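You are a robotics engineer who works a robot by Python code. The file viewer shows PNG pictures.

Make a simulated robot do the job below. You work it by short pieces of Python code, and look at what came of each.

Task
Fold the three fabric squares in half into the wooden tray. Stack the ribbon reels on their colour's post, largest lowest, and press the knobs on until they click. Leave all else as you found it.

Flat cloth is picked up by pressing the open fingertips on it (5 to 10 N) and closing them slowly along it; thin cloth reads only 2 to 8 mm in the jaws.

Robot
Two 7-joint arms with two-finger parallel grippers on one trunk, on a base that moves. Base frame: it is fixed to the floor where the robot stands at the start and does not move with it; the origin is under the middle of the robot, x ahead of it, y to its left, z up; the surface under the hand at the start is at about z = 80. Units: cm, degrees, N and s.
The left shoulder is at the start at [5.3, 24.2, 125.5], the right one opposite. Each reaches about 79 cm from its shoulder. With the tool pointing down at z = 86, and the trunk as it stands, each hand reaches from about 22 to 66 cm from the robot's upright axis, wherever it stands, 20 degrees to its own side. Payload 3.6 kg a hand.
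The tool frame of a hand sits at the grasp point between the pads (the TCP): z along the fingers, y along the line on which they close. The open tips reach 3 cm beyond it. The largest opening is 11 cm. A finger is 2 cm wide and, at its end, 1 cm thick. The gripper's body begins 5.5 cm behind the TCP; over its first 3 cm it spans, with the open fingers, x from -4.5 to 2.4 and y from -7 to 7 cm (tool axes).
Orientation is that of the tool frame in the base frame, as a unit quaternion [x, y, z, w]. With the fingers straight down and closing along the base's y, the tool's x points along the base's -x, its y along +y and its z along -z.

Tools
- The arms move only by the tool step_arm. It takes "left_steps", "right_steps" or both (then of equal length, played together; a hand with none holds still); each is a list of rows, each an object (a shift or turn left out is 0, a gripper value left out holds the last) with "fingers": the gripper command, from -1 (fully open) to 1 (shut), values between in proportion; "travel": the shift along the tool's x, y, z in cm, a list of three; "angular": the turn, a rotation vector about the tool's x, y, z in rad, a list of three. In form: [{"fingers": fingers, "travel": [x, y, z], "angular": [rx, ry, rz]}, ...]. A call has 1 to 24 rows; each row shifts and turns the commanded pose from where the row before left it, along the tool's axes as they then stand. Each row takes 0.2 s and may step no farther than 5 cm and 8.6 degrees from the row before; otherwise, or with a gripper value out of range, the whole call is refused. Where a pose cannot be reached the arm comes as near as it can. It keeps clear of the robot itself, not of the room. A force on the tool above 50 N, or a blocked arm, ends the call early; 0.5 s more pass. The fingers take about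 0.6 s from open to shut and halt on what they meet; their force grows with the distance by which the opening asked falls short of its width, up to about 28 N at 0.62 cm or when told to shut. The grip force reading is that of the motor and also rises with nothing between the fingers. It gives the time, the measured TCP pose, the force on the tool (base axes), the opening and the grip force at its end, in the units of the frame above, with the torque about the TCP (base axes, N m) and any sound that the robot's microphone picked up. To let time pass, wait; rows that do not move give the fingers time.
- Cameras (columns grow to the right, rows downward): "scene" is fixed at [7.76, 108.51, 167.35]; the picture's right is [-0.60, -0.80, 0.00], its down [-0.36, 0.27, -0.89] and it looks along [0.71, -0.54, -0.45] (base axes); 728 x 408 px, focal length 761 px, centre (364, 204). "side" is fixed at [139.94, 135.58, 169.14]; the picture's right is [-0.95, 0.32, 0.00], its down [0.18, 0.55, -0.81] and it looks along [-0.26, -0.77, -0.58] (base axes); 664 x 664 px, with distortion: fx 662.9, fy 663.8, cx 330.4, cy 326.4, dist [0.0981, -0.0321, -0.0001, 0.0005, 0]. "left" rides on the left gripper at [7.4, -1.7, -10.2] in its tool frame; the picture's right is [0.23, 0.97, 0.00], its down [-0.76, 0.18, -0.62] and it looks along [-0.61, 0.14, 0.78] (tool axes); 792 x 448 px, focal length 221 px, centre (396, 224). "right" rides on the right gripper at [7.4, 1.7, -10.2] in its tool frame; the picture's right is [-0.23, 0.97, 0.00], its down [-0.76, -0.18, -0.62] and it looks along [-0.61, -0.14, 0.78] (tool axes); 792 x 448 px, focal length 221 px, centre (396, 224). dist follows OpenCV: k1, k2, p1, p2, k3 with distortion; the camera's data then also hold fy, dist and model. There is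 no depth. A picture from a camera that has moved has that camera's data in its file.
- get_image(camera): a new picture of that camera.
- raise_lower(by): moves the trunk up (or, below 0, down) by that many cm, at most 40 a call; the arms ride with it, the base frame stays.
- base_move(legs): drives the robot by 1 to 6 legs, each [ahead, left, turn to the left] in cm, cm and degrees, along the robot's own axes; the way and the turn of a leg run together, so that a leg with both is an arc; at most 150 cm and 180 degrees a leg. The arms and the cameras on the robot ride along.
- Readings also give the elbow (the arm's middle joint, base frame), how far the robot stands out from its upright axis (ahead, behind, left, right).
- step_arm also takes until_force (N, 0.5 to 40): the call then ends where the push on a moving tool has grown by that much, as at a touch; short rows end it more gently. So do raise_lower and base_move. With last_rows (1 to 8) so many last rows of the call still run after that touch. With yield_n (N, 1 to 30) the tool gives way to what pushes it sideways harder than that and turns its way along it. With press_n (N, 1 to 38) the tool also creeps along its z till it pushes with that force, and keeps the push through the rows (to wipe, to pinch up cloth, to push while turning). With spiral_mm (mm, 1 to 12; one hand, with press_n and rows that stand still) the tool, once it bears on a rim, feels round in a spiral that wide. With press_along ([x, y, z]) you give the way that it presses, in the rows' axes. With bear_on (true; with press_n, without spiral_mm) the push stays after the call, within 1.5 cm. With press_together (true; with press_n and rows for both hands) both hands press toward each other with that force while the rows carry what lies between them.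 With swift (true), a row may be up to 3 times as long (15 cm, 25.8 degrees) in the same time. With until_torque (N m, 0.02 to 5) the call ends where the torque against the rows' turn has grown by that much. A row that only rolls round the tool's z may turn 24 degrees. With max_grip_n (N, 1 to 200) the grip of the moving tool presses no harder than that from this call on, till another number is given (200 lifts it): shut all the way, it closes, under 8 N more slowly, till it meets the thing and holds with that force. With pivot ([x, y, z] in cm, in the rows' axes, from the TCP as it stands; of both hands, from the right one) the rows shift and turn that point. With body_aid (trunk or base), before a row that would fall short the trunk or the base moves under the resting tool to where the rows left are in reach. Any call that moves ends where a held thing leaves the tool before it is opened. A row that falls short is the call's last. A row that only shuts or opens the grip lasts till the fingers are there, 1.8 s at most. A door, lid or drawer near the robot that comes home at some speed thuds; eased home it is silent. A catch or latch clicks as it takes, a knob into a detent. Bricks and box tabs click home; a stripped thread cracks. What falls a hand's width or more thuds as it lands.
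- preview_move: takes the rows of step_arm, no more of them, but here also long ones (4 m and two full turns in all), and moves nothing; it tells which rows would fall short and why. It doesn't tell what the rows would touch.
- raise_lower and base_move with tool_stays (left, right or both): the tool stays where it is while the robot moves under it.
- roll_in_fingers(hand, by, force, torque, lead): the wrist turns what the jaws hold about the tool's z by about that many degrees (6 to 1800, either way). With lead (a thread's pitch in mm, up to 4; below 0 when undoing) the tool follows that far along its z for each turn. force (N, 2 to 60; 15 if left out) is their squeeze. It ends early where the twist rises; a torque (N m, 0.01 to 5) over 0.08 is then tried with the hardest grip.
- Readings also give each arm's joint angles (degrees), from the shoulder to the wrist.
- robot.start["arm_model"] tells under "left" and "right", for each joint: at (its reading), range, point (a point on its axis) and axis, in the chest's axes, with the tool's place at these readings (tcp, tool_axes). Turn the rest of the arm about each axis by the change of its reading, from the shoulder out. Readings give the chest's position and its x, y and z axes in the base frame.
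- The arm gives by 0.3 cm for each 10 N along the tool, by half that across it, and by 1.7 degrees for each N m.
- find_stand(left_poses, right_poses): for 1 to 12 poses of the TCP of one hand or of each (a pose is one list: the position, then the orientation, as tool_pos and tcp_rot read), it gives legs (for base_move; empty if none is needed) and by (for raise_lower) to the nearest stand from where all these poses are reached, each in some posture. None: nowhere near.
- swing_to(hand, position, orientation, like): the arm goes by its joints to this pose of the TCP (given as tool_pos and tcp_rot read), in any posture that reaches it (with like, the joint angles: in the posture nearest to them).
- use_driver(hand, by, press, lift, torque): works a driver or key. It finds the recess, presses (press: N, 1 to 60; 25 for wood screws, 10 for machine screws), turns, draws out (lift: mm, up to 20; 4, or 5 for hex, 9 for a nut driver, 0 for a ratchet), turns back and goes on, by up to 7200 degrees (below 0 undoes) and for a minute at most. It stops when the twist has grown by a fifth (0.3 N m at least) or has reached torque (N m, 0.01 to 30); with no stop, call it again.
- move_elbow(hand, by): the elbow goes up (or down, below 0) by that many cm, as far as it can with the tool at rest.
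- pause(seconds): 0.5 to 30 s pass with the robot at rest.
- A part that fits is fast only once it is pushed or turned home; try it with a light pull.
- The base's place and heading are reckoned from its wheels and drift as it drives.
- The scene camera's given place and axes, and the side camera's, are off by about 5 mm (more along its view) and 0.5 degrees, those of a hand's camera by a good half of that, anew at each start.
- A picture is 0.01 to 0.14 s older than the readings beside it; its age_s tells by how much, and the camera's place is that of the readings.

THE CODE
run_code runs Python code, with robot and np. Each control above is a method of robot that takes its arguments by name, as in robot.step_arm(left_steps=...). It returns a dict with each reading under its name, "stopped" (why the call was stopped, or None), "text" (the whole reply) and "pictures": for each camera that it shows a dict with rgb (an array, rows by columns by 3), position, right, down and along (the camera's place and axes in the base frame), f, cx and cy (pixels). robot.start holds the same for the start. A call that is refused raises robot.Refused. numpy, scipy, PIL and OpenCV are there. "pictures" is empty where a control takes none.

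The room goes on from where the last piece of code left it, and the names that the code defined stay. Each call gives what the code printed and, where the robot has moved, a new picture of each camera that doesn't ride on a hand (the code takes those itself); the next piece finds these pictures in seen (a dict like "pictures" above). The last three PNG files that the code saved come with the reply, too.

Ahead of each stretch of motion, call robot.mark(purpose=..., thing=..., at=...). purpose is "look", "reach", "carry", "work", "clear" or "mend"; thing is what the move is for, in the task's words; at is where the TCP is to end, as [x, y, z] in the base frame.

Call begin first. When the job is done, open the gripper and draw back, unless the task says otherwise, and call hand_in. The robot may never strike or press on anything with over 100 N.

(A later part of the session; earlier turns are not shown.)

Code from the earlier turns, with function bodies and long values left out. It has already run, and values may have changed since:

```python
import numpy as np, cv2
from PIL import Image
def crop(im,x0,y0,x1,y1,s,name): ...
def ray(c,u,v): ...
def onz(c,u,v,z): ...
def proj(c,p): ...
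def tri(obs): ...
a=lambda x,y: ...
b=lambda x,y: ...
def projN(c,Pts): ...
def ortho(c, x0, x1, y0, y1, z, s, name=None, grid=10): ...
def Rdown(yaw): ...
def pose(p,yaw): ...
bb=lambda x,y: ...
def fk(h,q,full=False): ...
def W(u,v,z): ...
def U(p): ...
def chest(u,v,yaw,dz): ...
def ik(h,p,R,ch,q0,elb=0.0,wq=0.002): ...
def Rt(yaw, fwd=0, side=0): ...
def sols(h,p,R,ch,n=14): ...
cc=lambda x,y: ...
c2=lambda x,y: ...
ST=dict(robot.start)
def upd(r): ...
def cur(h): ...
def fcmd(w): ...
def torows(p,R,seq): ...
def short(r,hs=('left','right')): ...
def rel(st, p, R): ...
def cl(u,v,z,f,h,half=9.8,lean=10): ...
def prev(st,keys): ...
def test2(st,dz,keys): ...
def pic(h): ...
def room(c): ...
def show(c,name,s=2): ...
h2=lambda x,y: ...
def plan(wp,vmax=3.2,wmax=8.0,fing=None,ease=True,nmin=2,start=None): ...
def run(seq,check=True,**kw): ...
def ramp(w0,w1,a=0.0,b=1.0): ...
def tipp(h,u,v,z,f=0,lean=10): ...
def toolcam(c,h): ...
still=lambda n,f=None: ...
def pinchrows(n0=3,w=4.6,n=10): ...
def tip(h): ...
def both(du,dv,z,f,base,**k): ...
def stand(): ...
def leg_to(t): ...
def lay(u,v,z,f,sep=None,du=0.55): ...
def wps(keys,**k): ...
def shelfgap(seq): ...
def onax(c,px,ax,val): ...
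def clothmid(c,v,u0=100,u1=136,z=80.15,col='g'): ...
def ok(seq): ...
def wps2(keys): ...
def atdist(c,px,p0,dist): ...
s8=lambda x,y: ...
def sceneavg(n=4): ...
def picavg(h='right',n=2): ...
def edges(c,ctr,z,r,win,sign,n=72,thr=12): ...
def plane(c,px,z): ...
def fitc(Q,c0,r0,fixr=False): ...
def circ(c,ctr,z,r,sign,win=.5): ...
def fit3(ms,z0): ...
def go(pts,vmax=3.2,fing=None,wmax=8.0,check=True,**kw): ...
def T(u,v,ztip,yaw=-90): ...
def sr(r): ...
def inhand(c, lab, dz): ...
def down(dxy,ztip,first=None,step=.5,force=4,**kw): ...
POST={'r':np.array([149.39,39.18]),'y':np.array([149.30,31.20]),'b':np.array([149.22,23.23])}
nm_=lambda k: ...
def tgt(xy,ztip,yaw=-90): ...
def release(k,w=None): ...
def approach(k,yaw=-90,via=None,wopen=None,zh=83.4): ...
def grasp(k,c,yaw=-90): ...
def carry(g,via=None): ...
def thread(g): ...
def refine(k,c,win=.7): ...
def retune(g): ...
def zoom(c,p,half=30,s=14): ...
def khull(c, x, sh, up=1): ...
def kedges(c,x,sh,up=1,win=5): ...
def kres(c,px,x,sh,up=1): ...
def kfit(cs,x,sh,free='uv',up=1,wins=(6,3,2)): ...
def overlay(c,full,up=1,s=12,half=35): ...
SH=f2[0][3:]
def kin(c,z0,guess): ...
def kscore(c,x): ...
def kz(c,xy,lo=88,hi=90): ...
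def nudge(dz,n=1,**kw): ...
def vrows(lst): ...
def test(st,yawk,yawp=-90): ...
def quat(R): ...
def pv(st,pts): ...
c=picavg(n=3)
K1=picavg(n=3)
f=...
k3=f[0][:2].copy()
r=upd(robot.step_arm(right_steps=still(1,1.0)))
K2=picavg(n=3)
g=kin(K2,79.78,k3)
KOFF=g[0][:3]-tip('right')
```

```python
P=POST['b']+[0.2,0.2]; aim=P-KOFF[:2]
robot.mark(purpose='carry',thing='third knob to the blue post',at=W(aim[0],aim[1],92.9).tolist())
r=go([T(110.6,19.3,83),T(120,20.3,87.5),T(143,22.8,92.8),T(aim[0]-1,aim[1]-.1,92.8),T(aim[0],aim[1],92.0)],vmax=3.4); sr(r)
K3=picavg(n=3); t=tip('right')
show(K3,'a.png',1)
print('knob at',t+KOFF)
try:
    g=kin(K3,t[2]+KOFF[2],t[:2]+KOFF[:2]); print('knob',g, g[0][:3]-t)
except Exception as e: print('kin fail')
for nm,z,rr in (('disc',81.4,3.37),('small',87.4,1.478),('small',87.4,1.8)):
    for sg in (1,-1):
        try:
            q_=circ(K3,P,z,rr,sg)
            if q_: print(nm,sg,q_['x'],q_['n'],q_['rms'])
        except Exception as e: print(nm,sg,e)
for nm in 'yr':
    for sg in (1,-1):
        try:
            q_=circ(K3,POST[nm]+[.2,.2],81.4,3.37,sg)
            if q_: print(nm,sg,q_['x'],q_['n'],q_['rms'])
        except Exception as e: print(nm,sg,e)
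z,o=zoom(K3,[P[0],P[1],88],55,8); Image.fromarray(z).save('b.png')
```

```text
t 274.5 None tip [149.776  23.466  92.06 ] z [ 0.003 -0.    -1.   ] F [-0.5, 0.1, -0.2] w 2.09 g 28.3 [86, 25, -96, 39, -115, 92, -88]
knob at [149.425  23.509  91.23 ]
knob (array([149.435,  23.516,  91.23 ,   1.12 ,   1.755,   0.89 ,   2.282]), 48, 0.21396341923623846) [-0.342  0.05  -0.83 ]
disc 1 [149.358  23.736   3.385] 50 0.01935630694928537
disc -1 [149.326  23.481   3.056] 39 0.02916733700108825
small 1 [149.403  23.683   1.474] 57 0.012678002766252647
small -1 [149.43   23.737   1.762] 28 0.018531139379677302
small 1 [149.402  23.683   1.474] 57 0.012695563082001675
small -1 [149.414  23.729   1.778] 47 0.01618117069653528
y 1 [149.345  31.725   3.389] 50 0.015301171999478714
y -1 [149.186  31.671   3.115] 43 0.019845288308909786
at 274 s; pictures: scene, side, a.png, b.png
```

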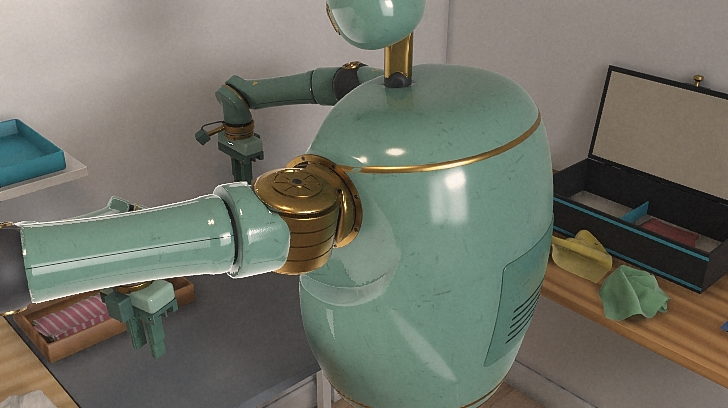

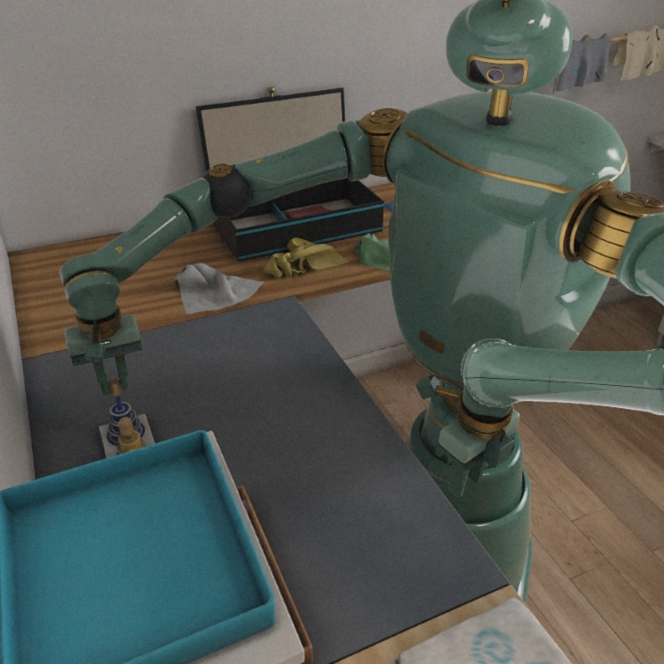

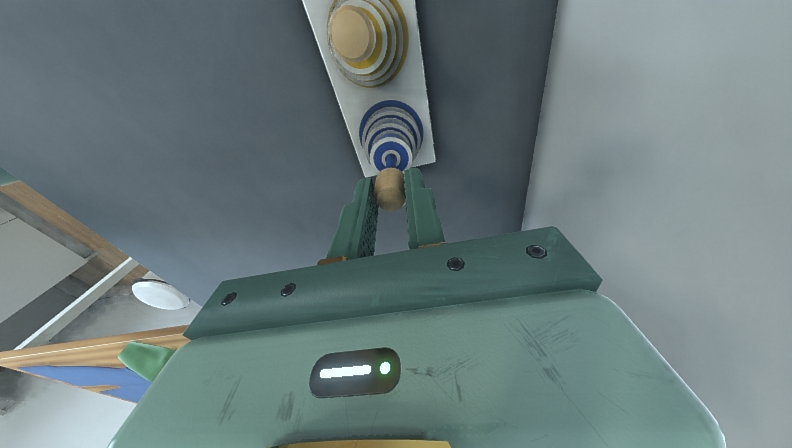

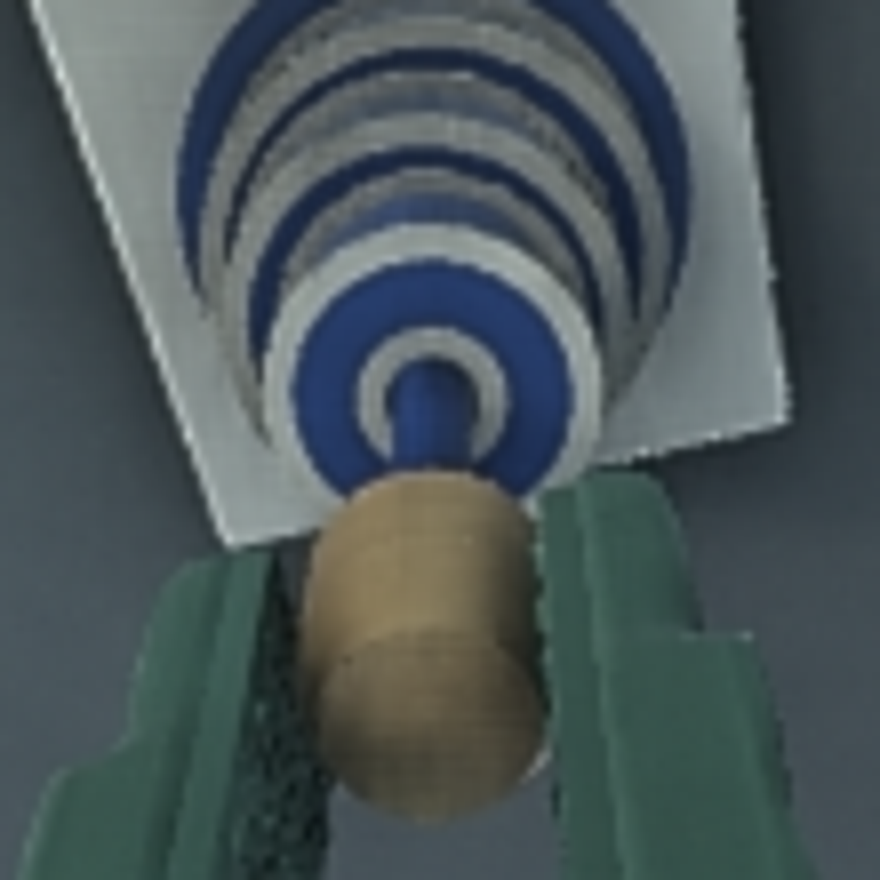

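```python
robot.mark(purpose='work',thing='press the third knob on the blue post',at=W(149.76,23.69,92.9).tolist())
p,R=cur('right')
r=down((-0.02,0.22),89.0,step=.25,force=5); sr(r)
c=picavg(n=3); print('knob bottom z',kz(c,(149.41,23.73),88,91)); show(c,'a.png',1)
```

```text
t 277.5 stopped in row 12 (right hand): the force on the tool changed by as much as was asked; the commanded pose now lies on the row's line, as far along as the tool got tip [149.831  23.678  89.82 ] z [ 0.004 -0.002 -1.   ] F [-1.5, -1.4, 2.0] w 2.09 g 28.0 [83, 22, -96, 34, -114, 90, -89]
  > stopped in row 12 (right hand): the force on the tool changed by as much as was asked; the commanded pose now lies on the row's line, as far along as the tool got
knob bottom z 89.02000000000004
at 277 s; pictures: scene, side, a.png
```

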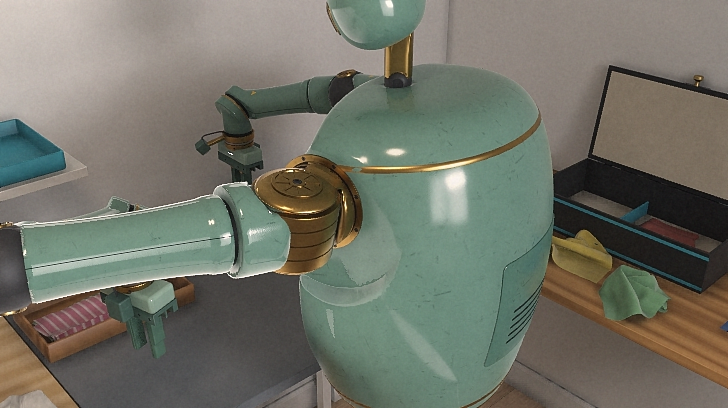

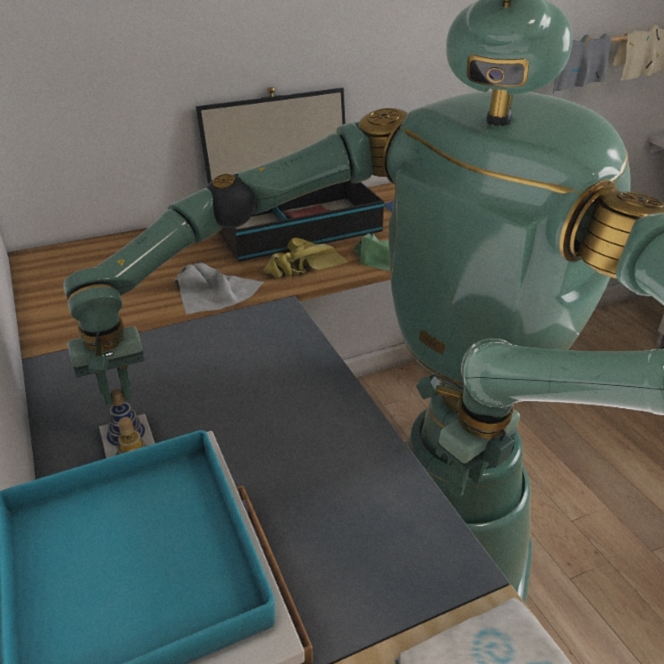

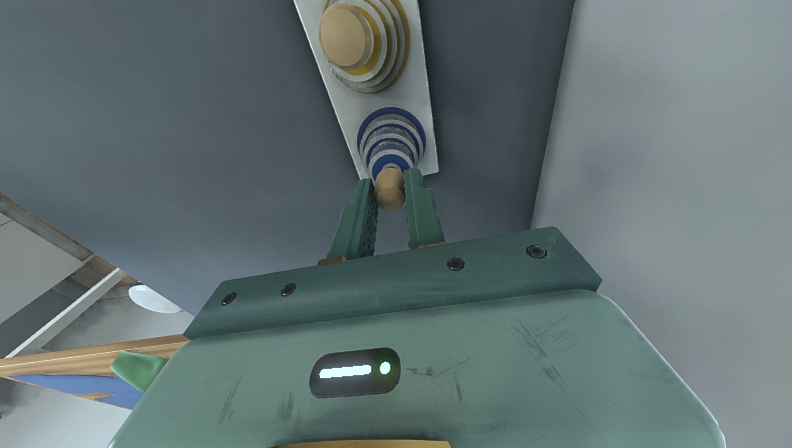

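```python
r=upd(robot.step_arm(right_steps=still(6),press_n=23)); sr(r)
c=picavg(n=3); print('knob bottom z',kz(c,(149.43,23.73),88,91)); show(c,'a.png',1)
```

```text
t 279.0 None tip [149.848  23.711  88.94 ] z [ 0.006 -0.    -1.   ] F [-1.4, -0.5, 15.1] w 2.09 g 28.3 [82, 21, -95, 31, -114, 88, -91]
knob bottom z 88.99000000000004
at 279 s; pictures: scene, side, a.png
```

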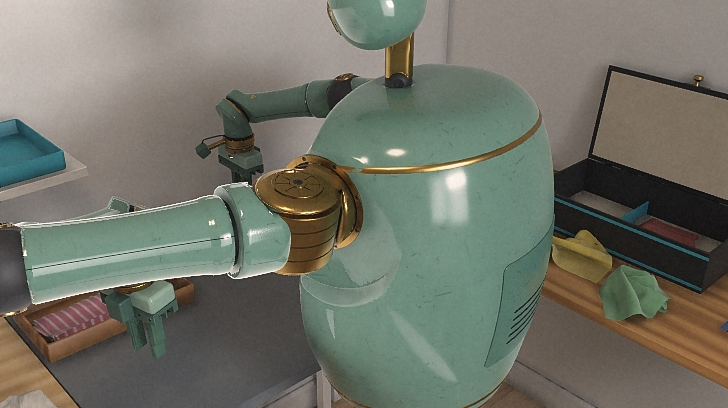

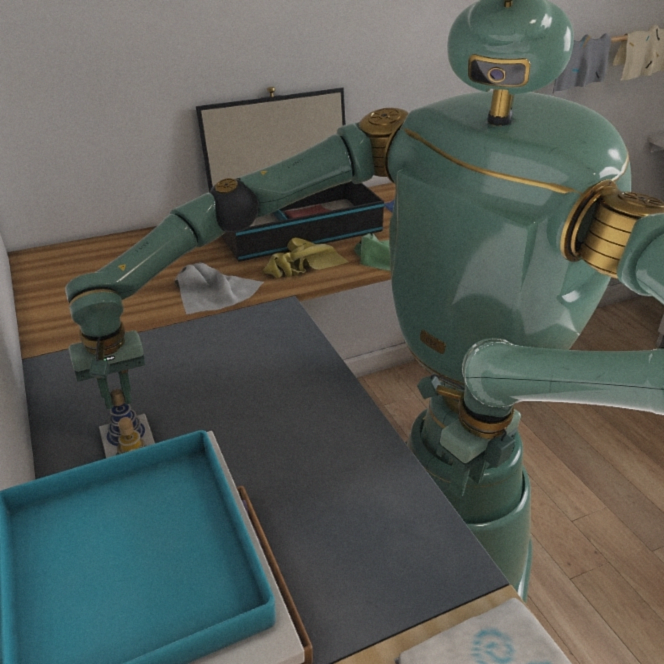

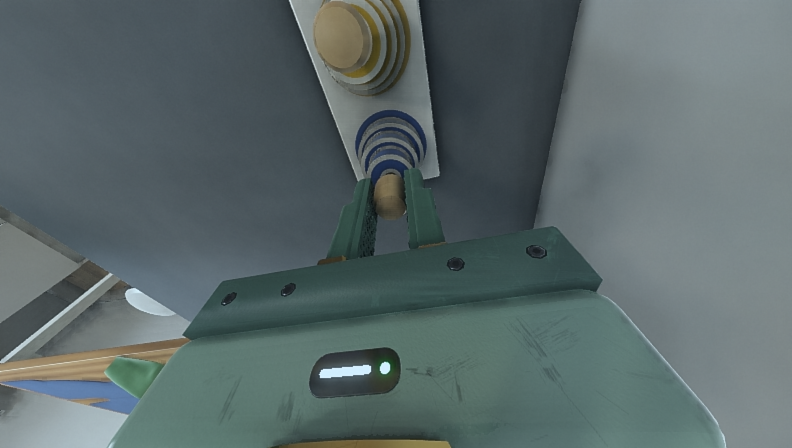

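```python
robot.mark(purpose='work',thing='press the third knob home from above',at=W(149.8,23.72,94.65).tolist())
p,R=cur('right')
seq=[(p+[-.04,0,.7],R,None),(p+[-.04,0,.7],R,fcmd(3.2)),(p+[-.05,0,2.2],R,None),(p+[-.05,0,3.5],R,None),(p+[-.05,0,4.05],R,None),(p+[-.05,0,4.05],R,fcmd(0.0))]
r=upd(robot.step_arm(right_steps=torows(p,R,seq))); sr(r)
c=picavg(n=3); show(c,'b.png',1)
t=tip('right')
assert r['right_gripper_width']<0.2 and t[2]>91.9 and abs(t[0]-149.8)<.35 and abs(t[1]-23.72)<.35
r=down((0,0),90.8,step=.25,force=4); sr(r)
if r['stopped']:
    r=upd(robot.step_arm(right_steps=still(6),press_n=28)); sr(r)
c=picavg(n=3); show(c,'a.png',1)
```

```text
t 281.1 None tip [149.758  23.654  92.25 ] z [ 0.004 -0.002 -1.   ] F [-0.4, 0.0, 0.0] w 0.0 g 22.3 [86, 25, -96, 39, -115, 92, -87]
t 282.6 stopped in row 5 (right hand): the force on the tool changed by as much as was asked; the commanded pose now lies on the row's line, as far along as the tool got tip [149.791  23.681  91.74 ] z [ 0.004 -0.002 -1.   ] F [-0.4, 0.5, 1.7] w 0.0 g 22.3 [86, 24, -96, 38, -115, 91, -88]
  > stopped in row 5 (right hand): the force on the tool changed by as much as was asked; the commanded pose now lies on the row's line, as far along as the tool got
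t 284.1 None tip [149.767  23.683  91.59 ] z [ 0.01   0.001 -1.   ] F [-1.7, -1.4, 28.4] w 0.0 g 21.7 [85, 24, -96, 36, -114, 91, -88]
  > heard: snap
at 284 s; pictures: scene, side, b.png, a.png
```

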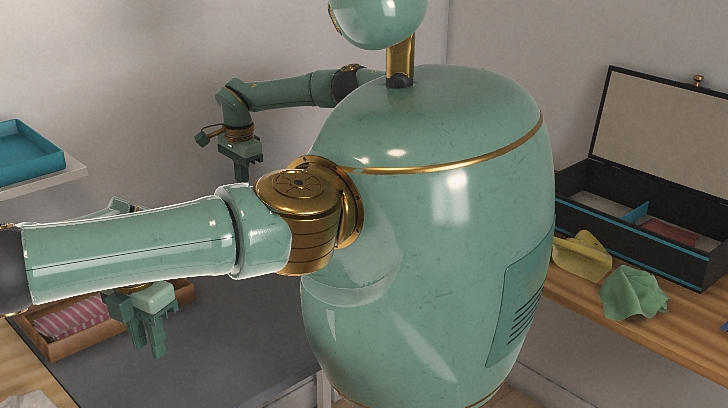

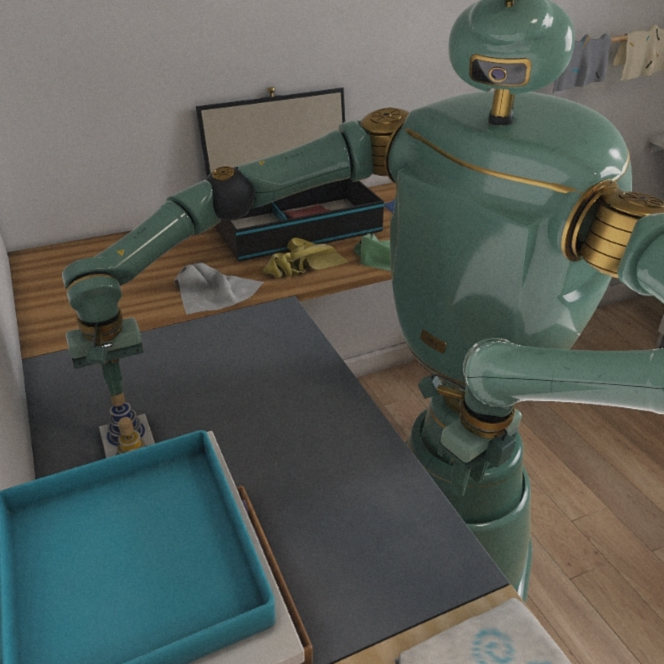

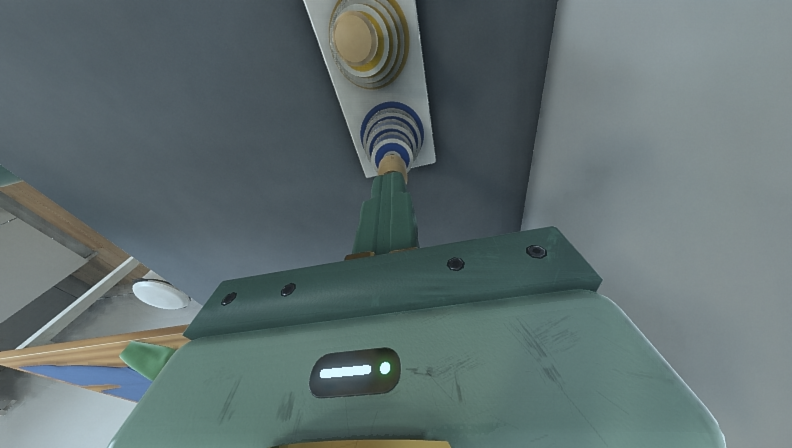

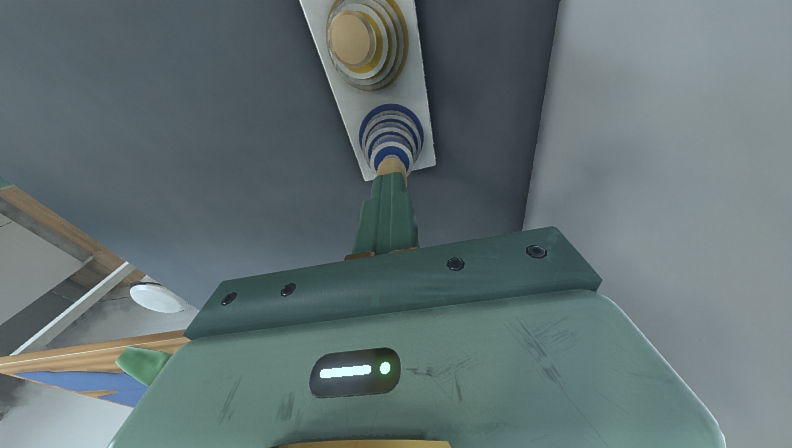

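```python
robot.mark(purpose='work',thing='knob on the blue post (light pull)',at=W(149.78,23.7,92.7).tolist())
r=upd(robot.step_arm(right_steps=vrows([(1.0,None),(0.95,None),(0,fcmd(3.4))]))); sr(r)
t=tip('right'); dz=89.7-t[2]
r=upd(robot.step_arm(right_steps=vrows([(dz*.55,None),(dz*.45,None),(0,None),(0,1.0)]))); sr(r)
c=picavg(n=3); z0=kz(c,(149.42,23.72)); print(z0)
r=nudge(0.2,1); sr(r)
c=picavg(n=3); print('knob bottom z',kz(c,(149.42,23.72))); show(c,'a.png',1)
```

```text
t 284.9 None tip [149.803  23.69   92.08 ] z [ 0.001 -0.001 -1.   ] F [-0.3, 0.0, -0.1] w 3.4 g 0.0 [86, 24, -97, 38, -114, 92, -88]
t 286.2 None tip [149.788  23.685  89.8  ] z [ 0.  0. -1.] F [2.1, 0.8, 0.9] w 2.06 g 28.0 [83, 22, -96, 34, -114, 89, -89]
88.99000000000004
t 286.9 None tip [149.795  23.69   89.8  ] z [-0.001 -0.001 -1.   ] F [-1.0, 0.3, -3.8] w 2.06 g 28.4 [84, 22, -96, 34, -114, 90, -89]
knob bottom z 88.96000000000004
at 287 s; pictures: scene, side, a.png
```

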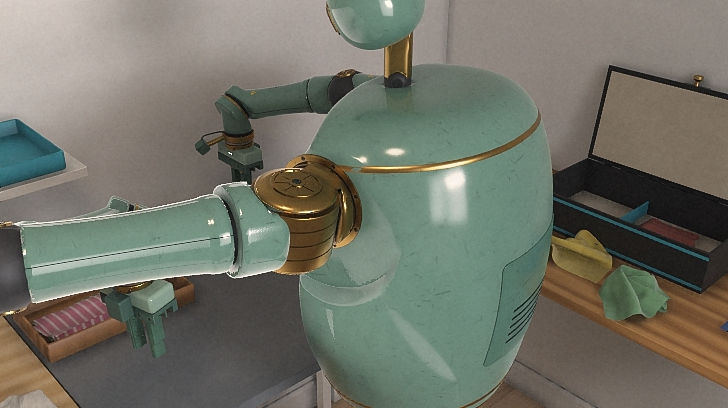

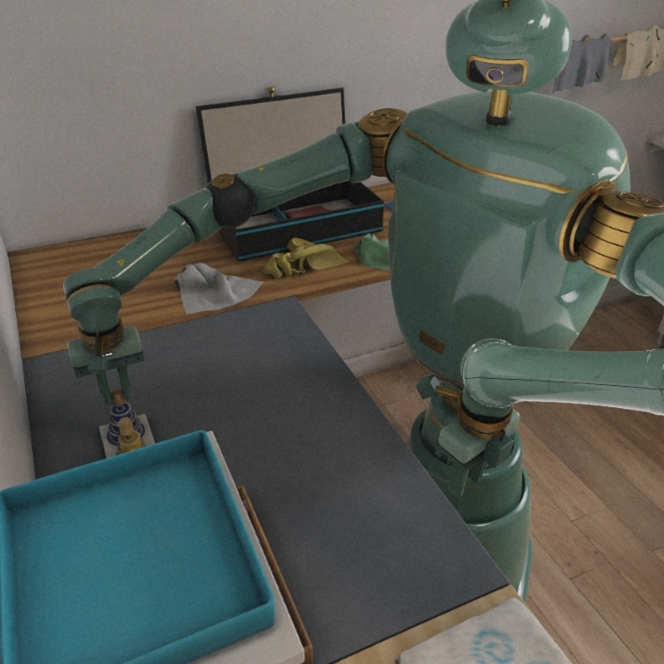

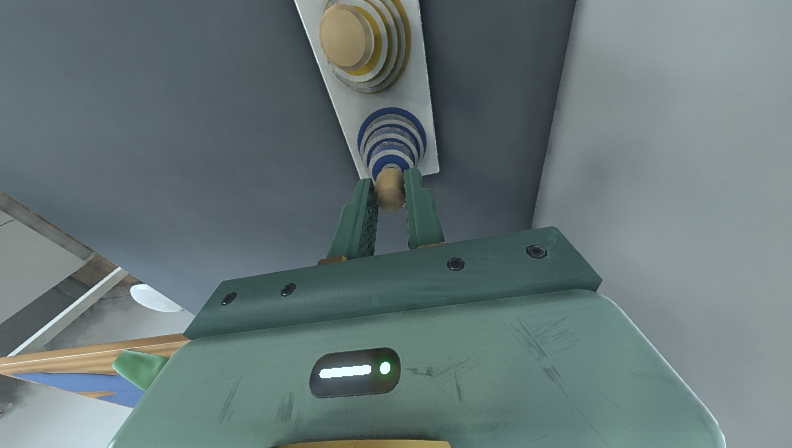

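```python
robot.mark(purpose='clear',thing='knob on the blue post',at=W(130,36,104).tolist())
r=upd(robot.step_arm(right_steps=still(1,fcmd(3.8)))); sr(r)
r=go([T(149.6,23.7,93.3),T(145,26,97.5),T(130,36,101)],vmax=3.4,fing=ramp(3.8,11,.3,.9)); sr(r)
c=picavg(n=3); show(c,'a.png',2)
cl=picavg('left',n=3); show(cl,'b.png',2)
print(ST['left_gripper_width'],tip('left'))
```

```text
t 287.5 None tip [149.791  23.65   89.98 ] z [-0.001 -0.001 -1.   ] F [-0.3, 0.0, 0.0] w 3.77 g 0.1 [84, 22, -96, 34, -114, 90, -90]
t 290.1 None tip [129.89   36.006 100.89 ] z [ 0.003 -0.    -1.   ] F [-0.1, 0.0, -0.1] w 10.96 g 0.0 [96, 33, -95, 101, -123, 102, -39]
3.01 [107.985  69.21   95.028]
at 290 s; pictures: scene, side, a.png, b.png
```

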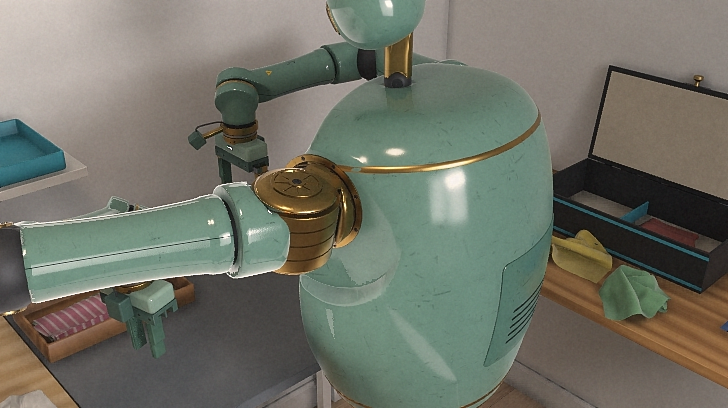

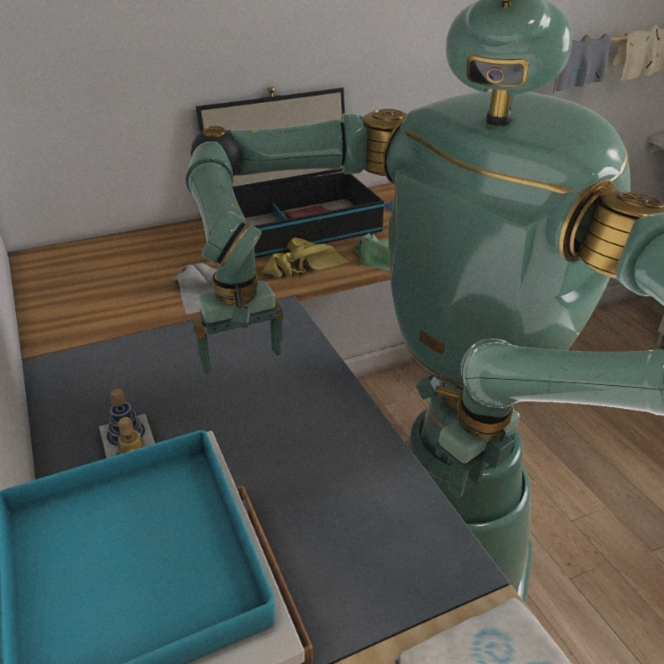

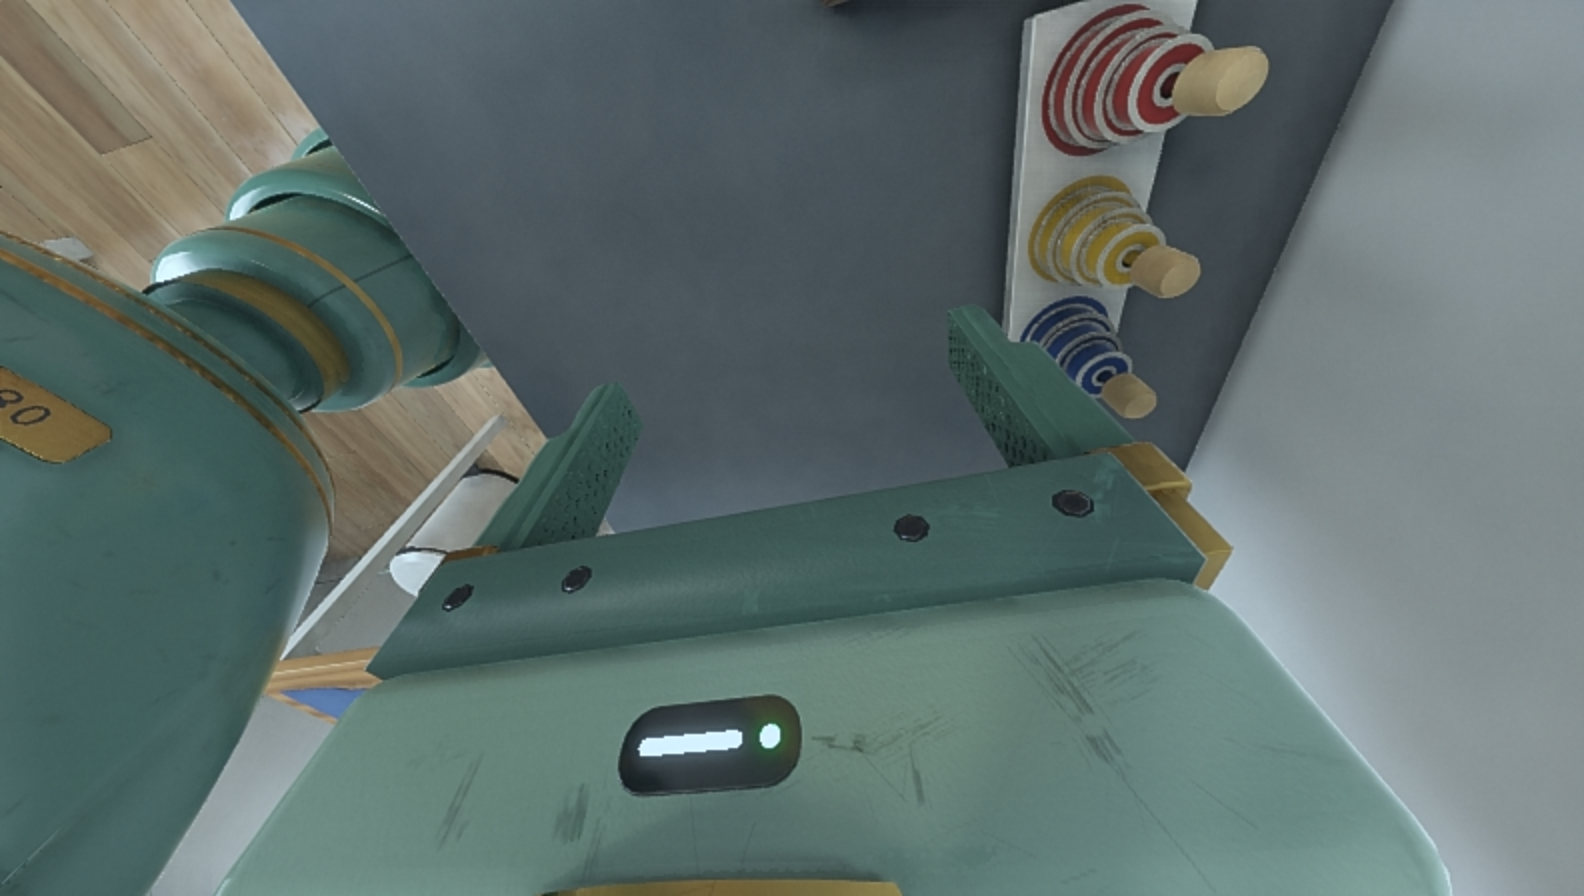

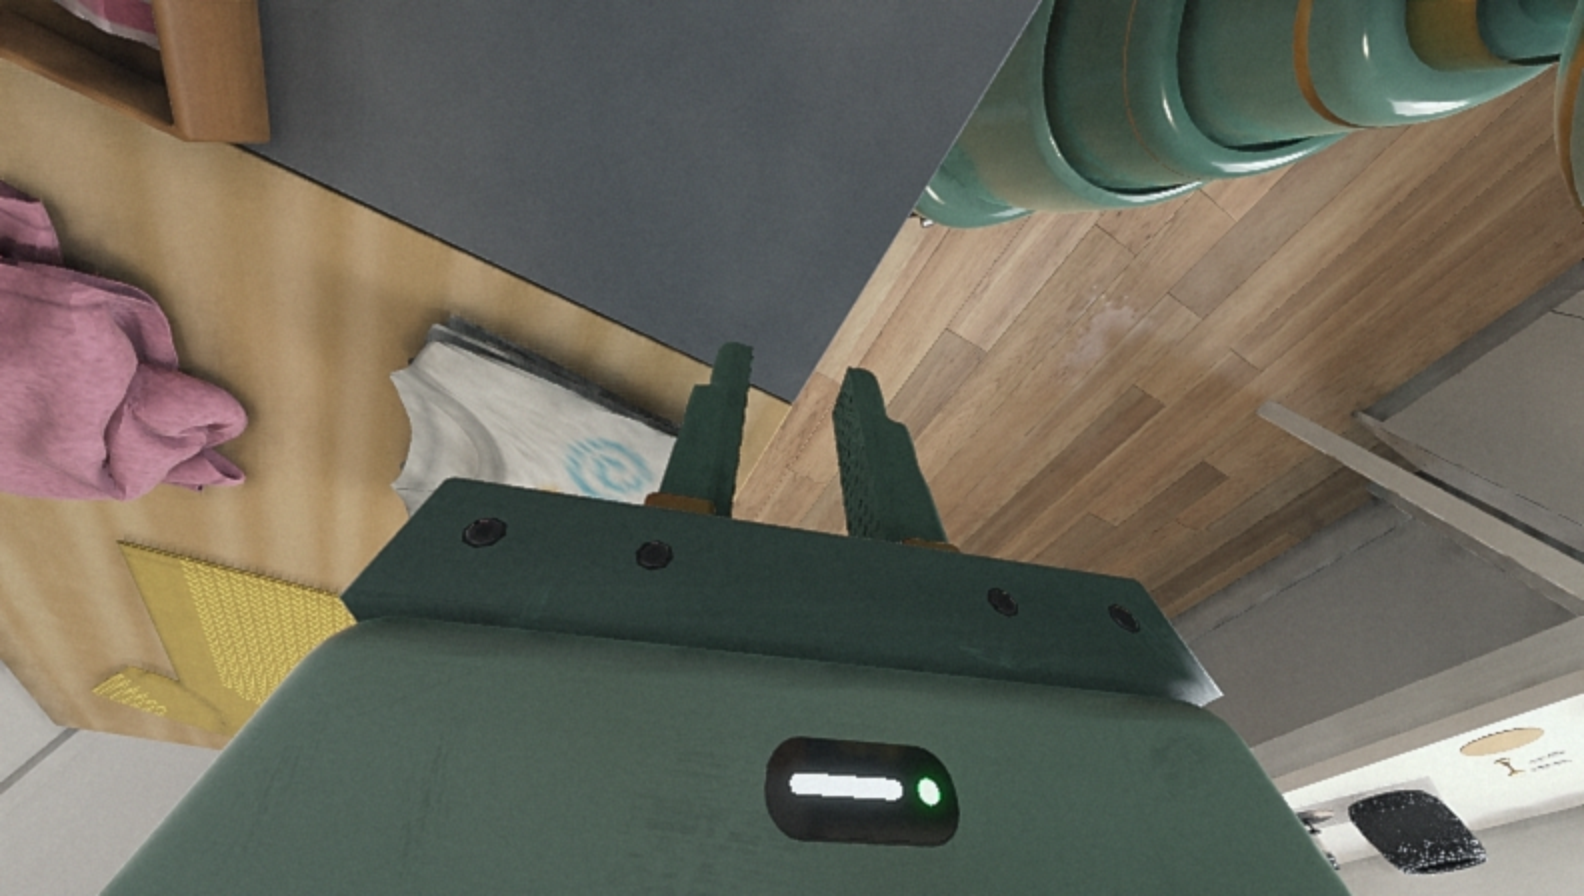

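```python
s0=robot.start['pictures']
a=np.hstack([s0['side']['rgb'],seen['side']['rgb']]); Image.fromarray(a).save('a.png')
b=np.vstack([s0['scene']['rgb'],seen['scene']['rgb']]); Image.fromarray(b).save('b.png')
z=seen['scene']['rgb'][255:385,0:220]; Image.fromarray(z).resize((1100,650),Image.BICUBIC).save('c.png')
```

```text
at 290 s; pictures: a.png, b.png, c.png
```

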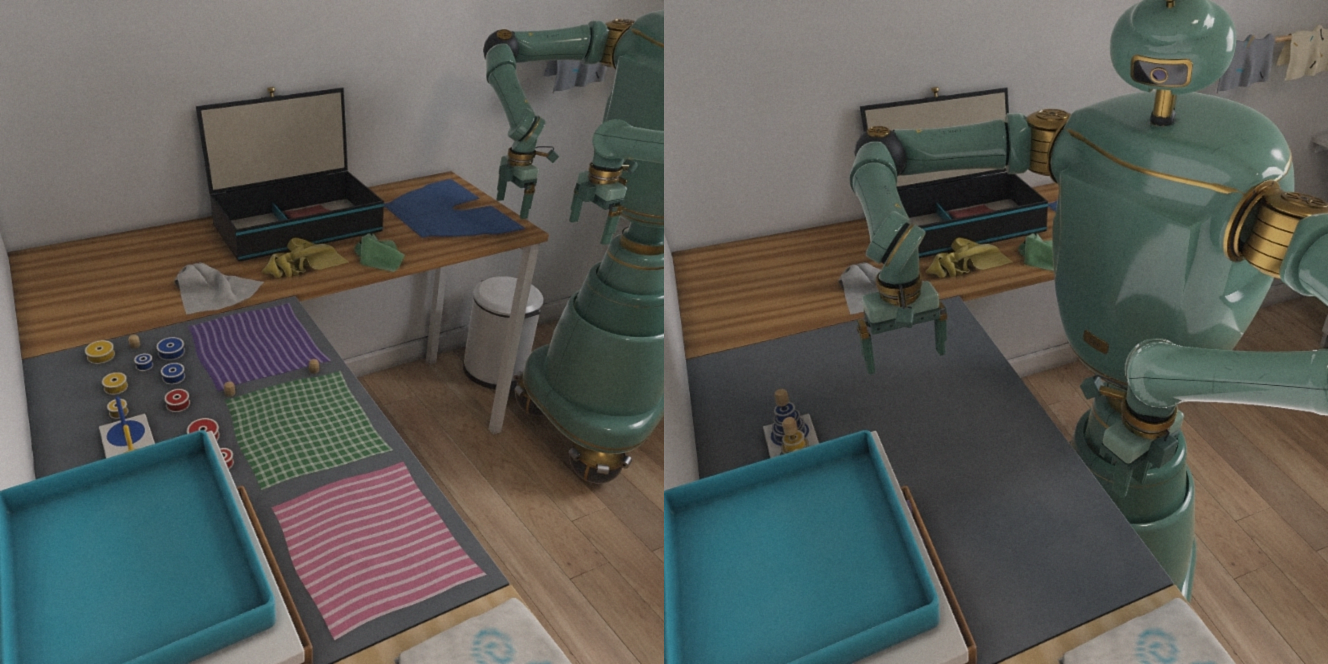

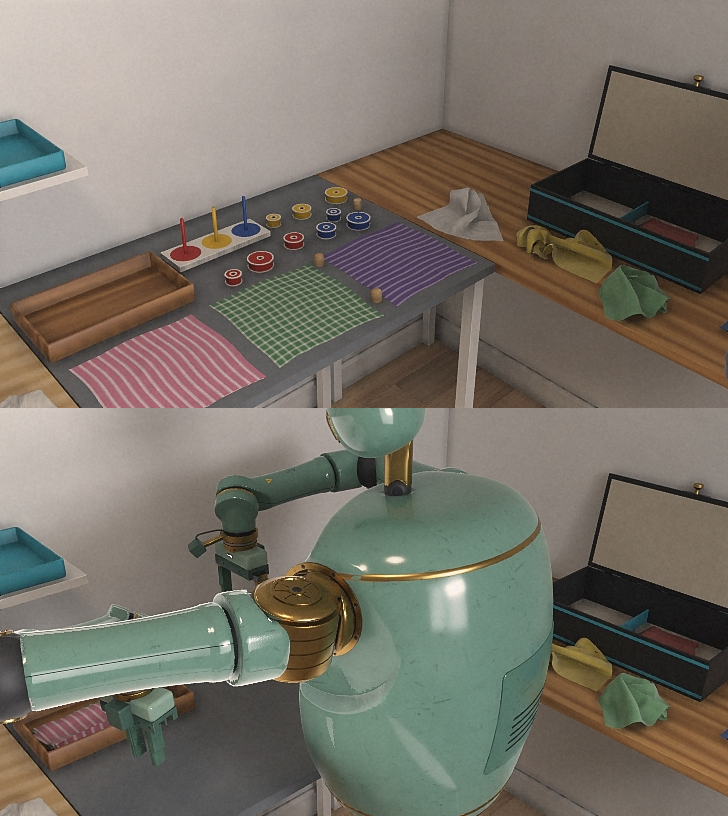

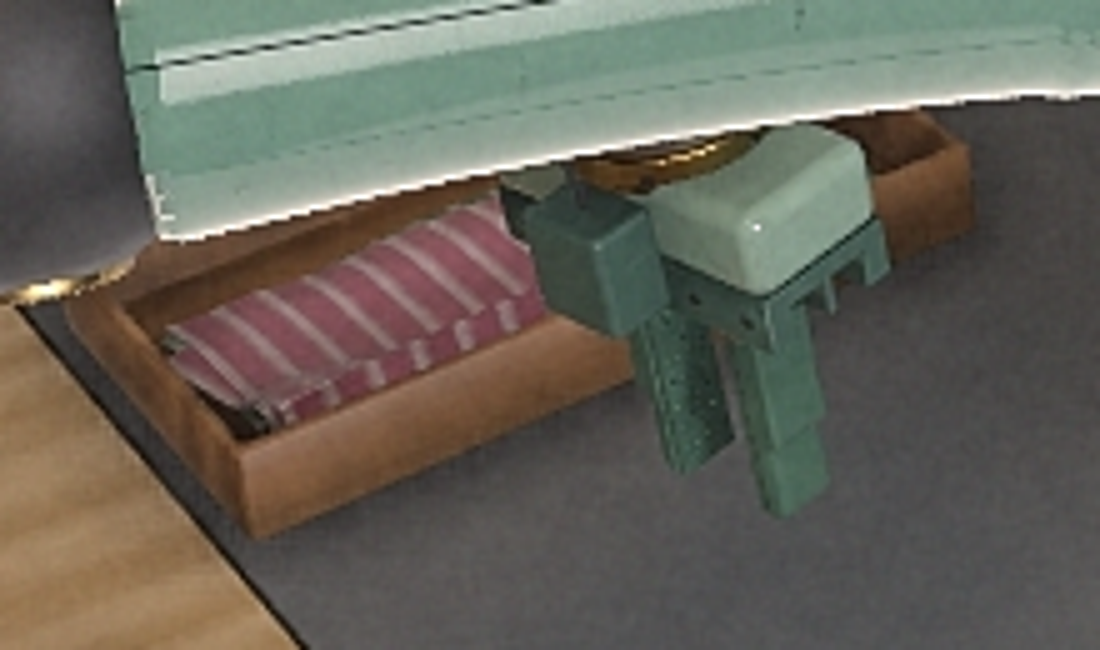

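Request:
hand_in()

```text
Handed in.
```

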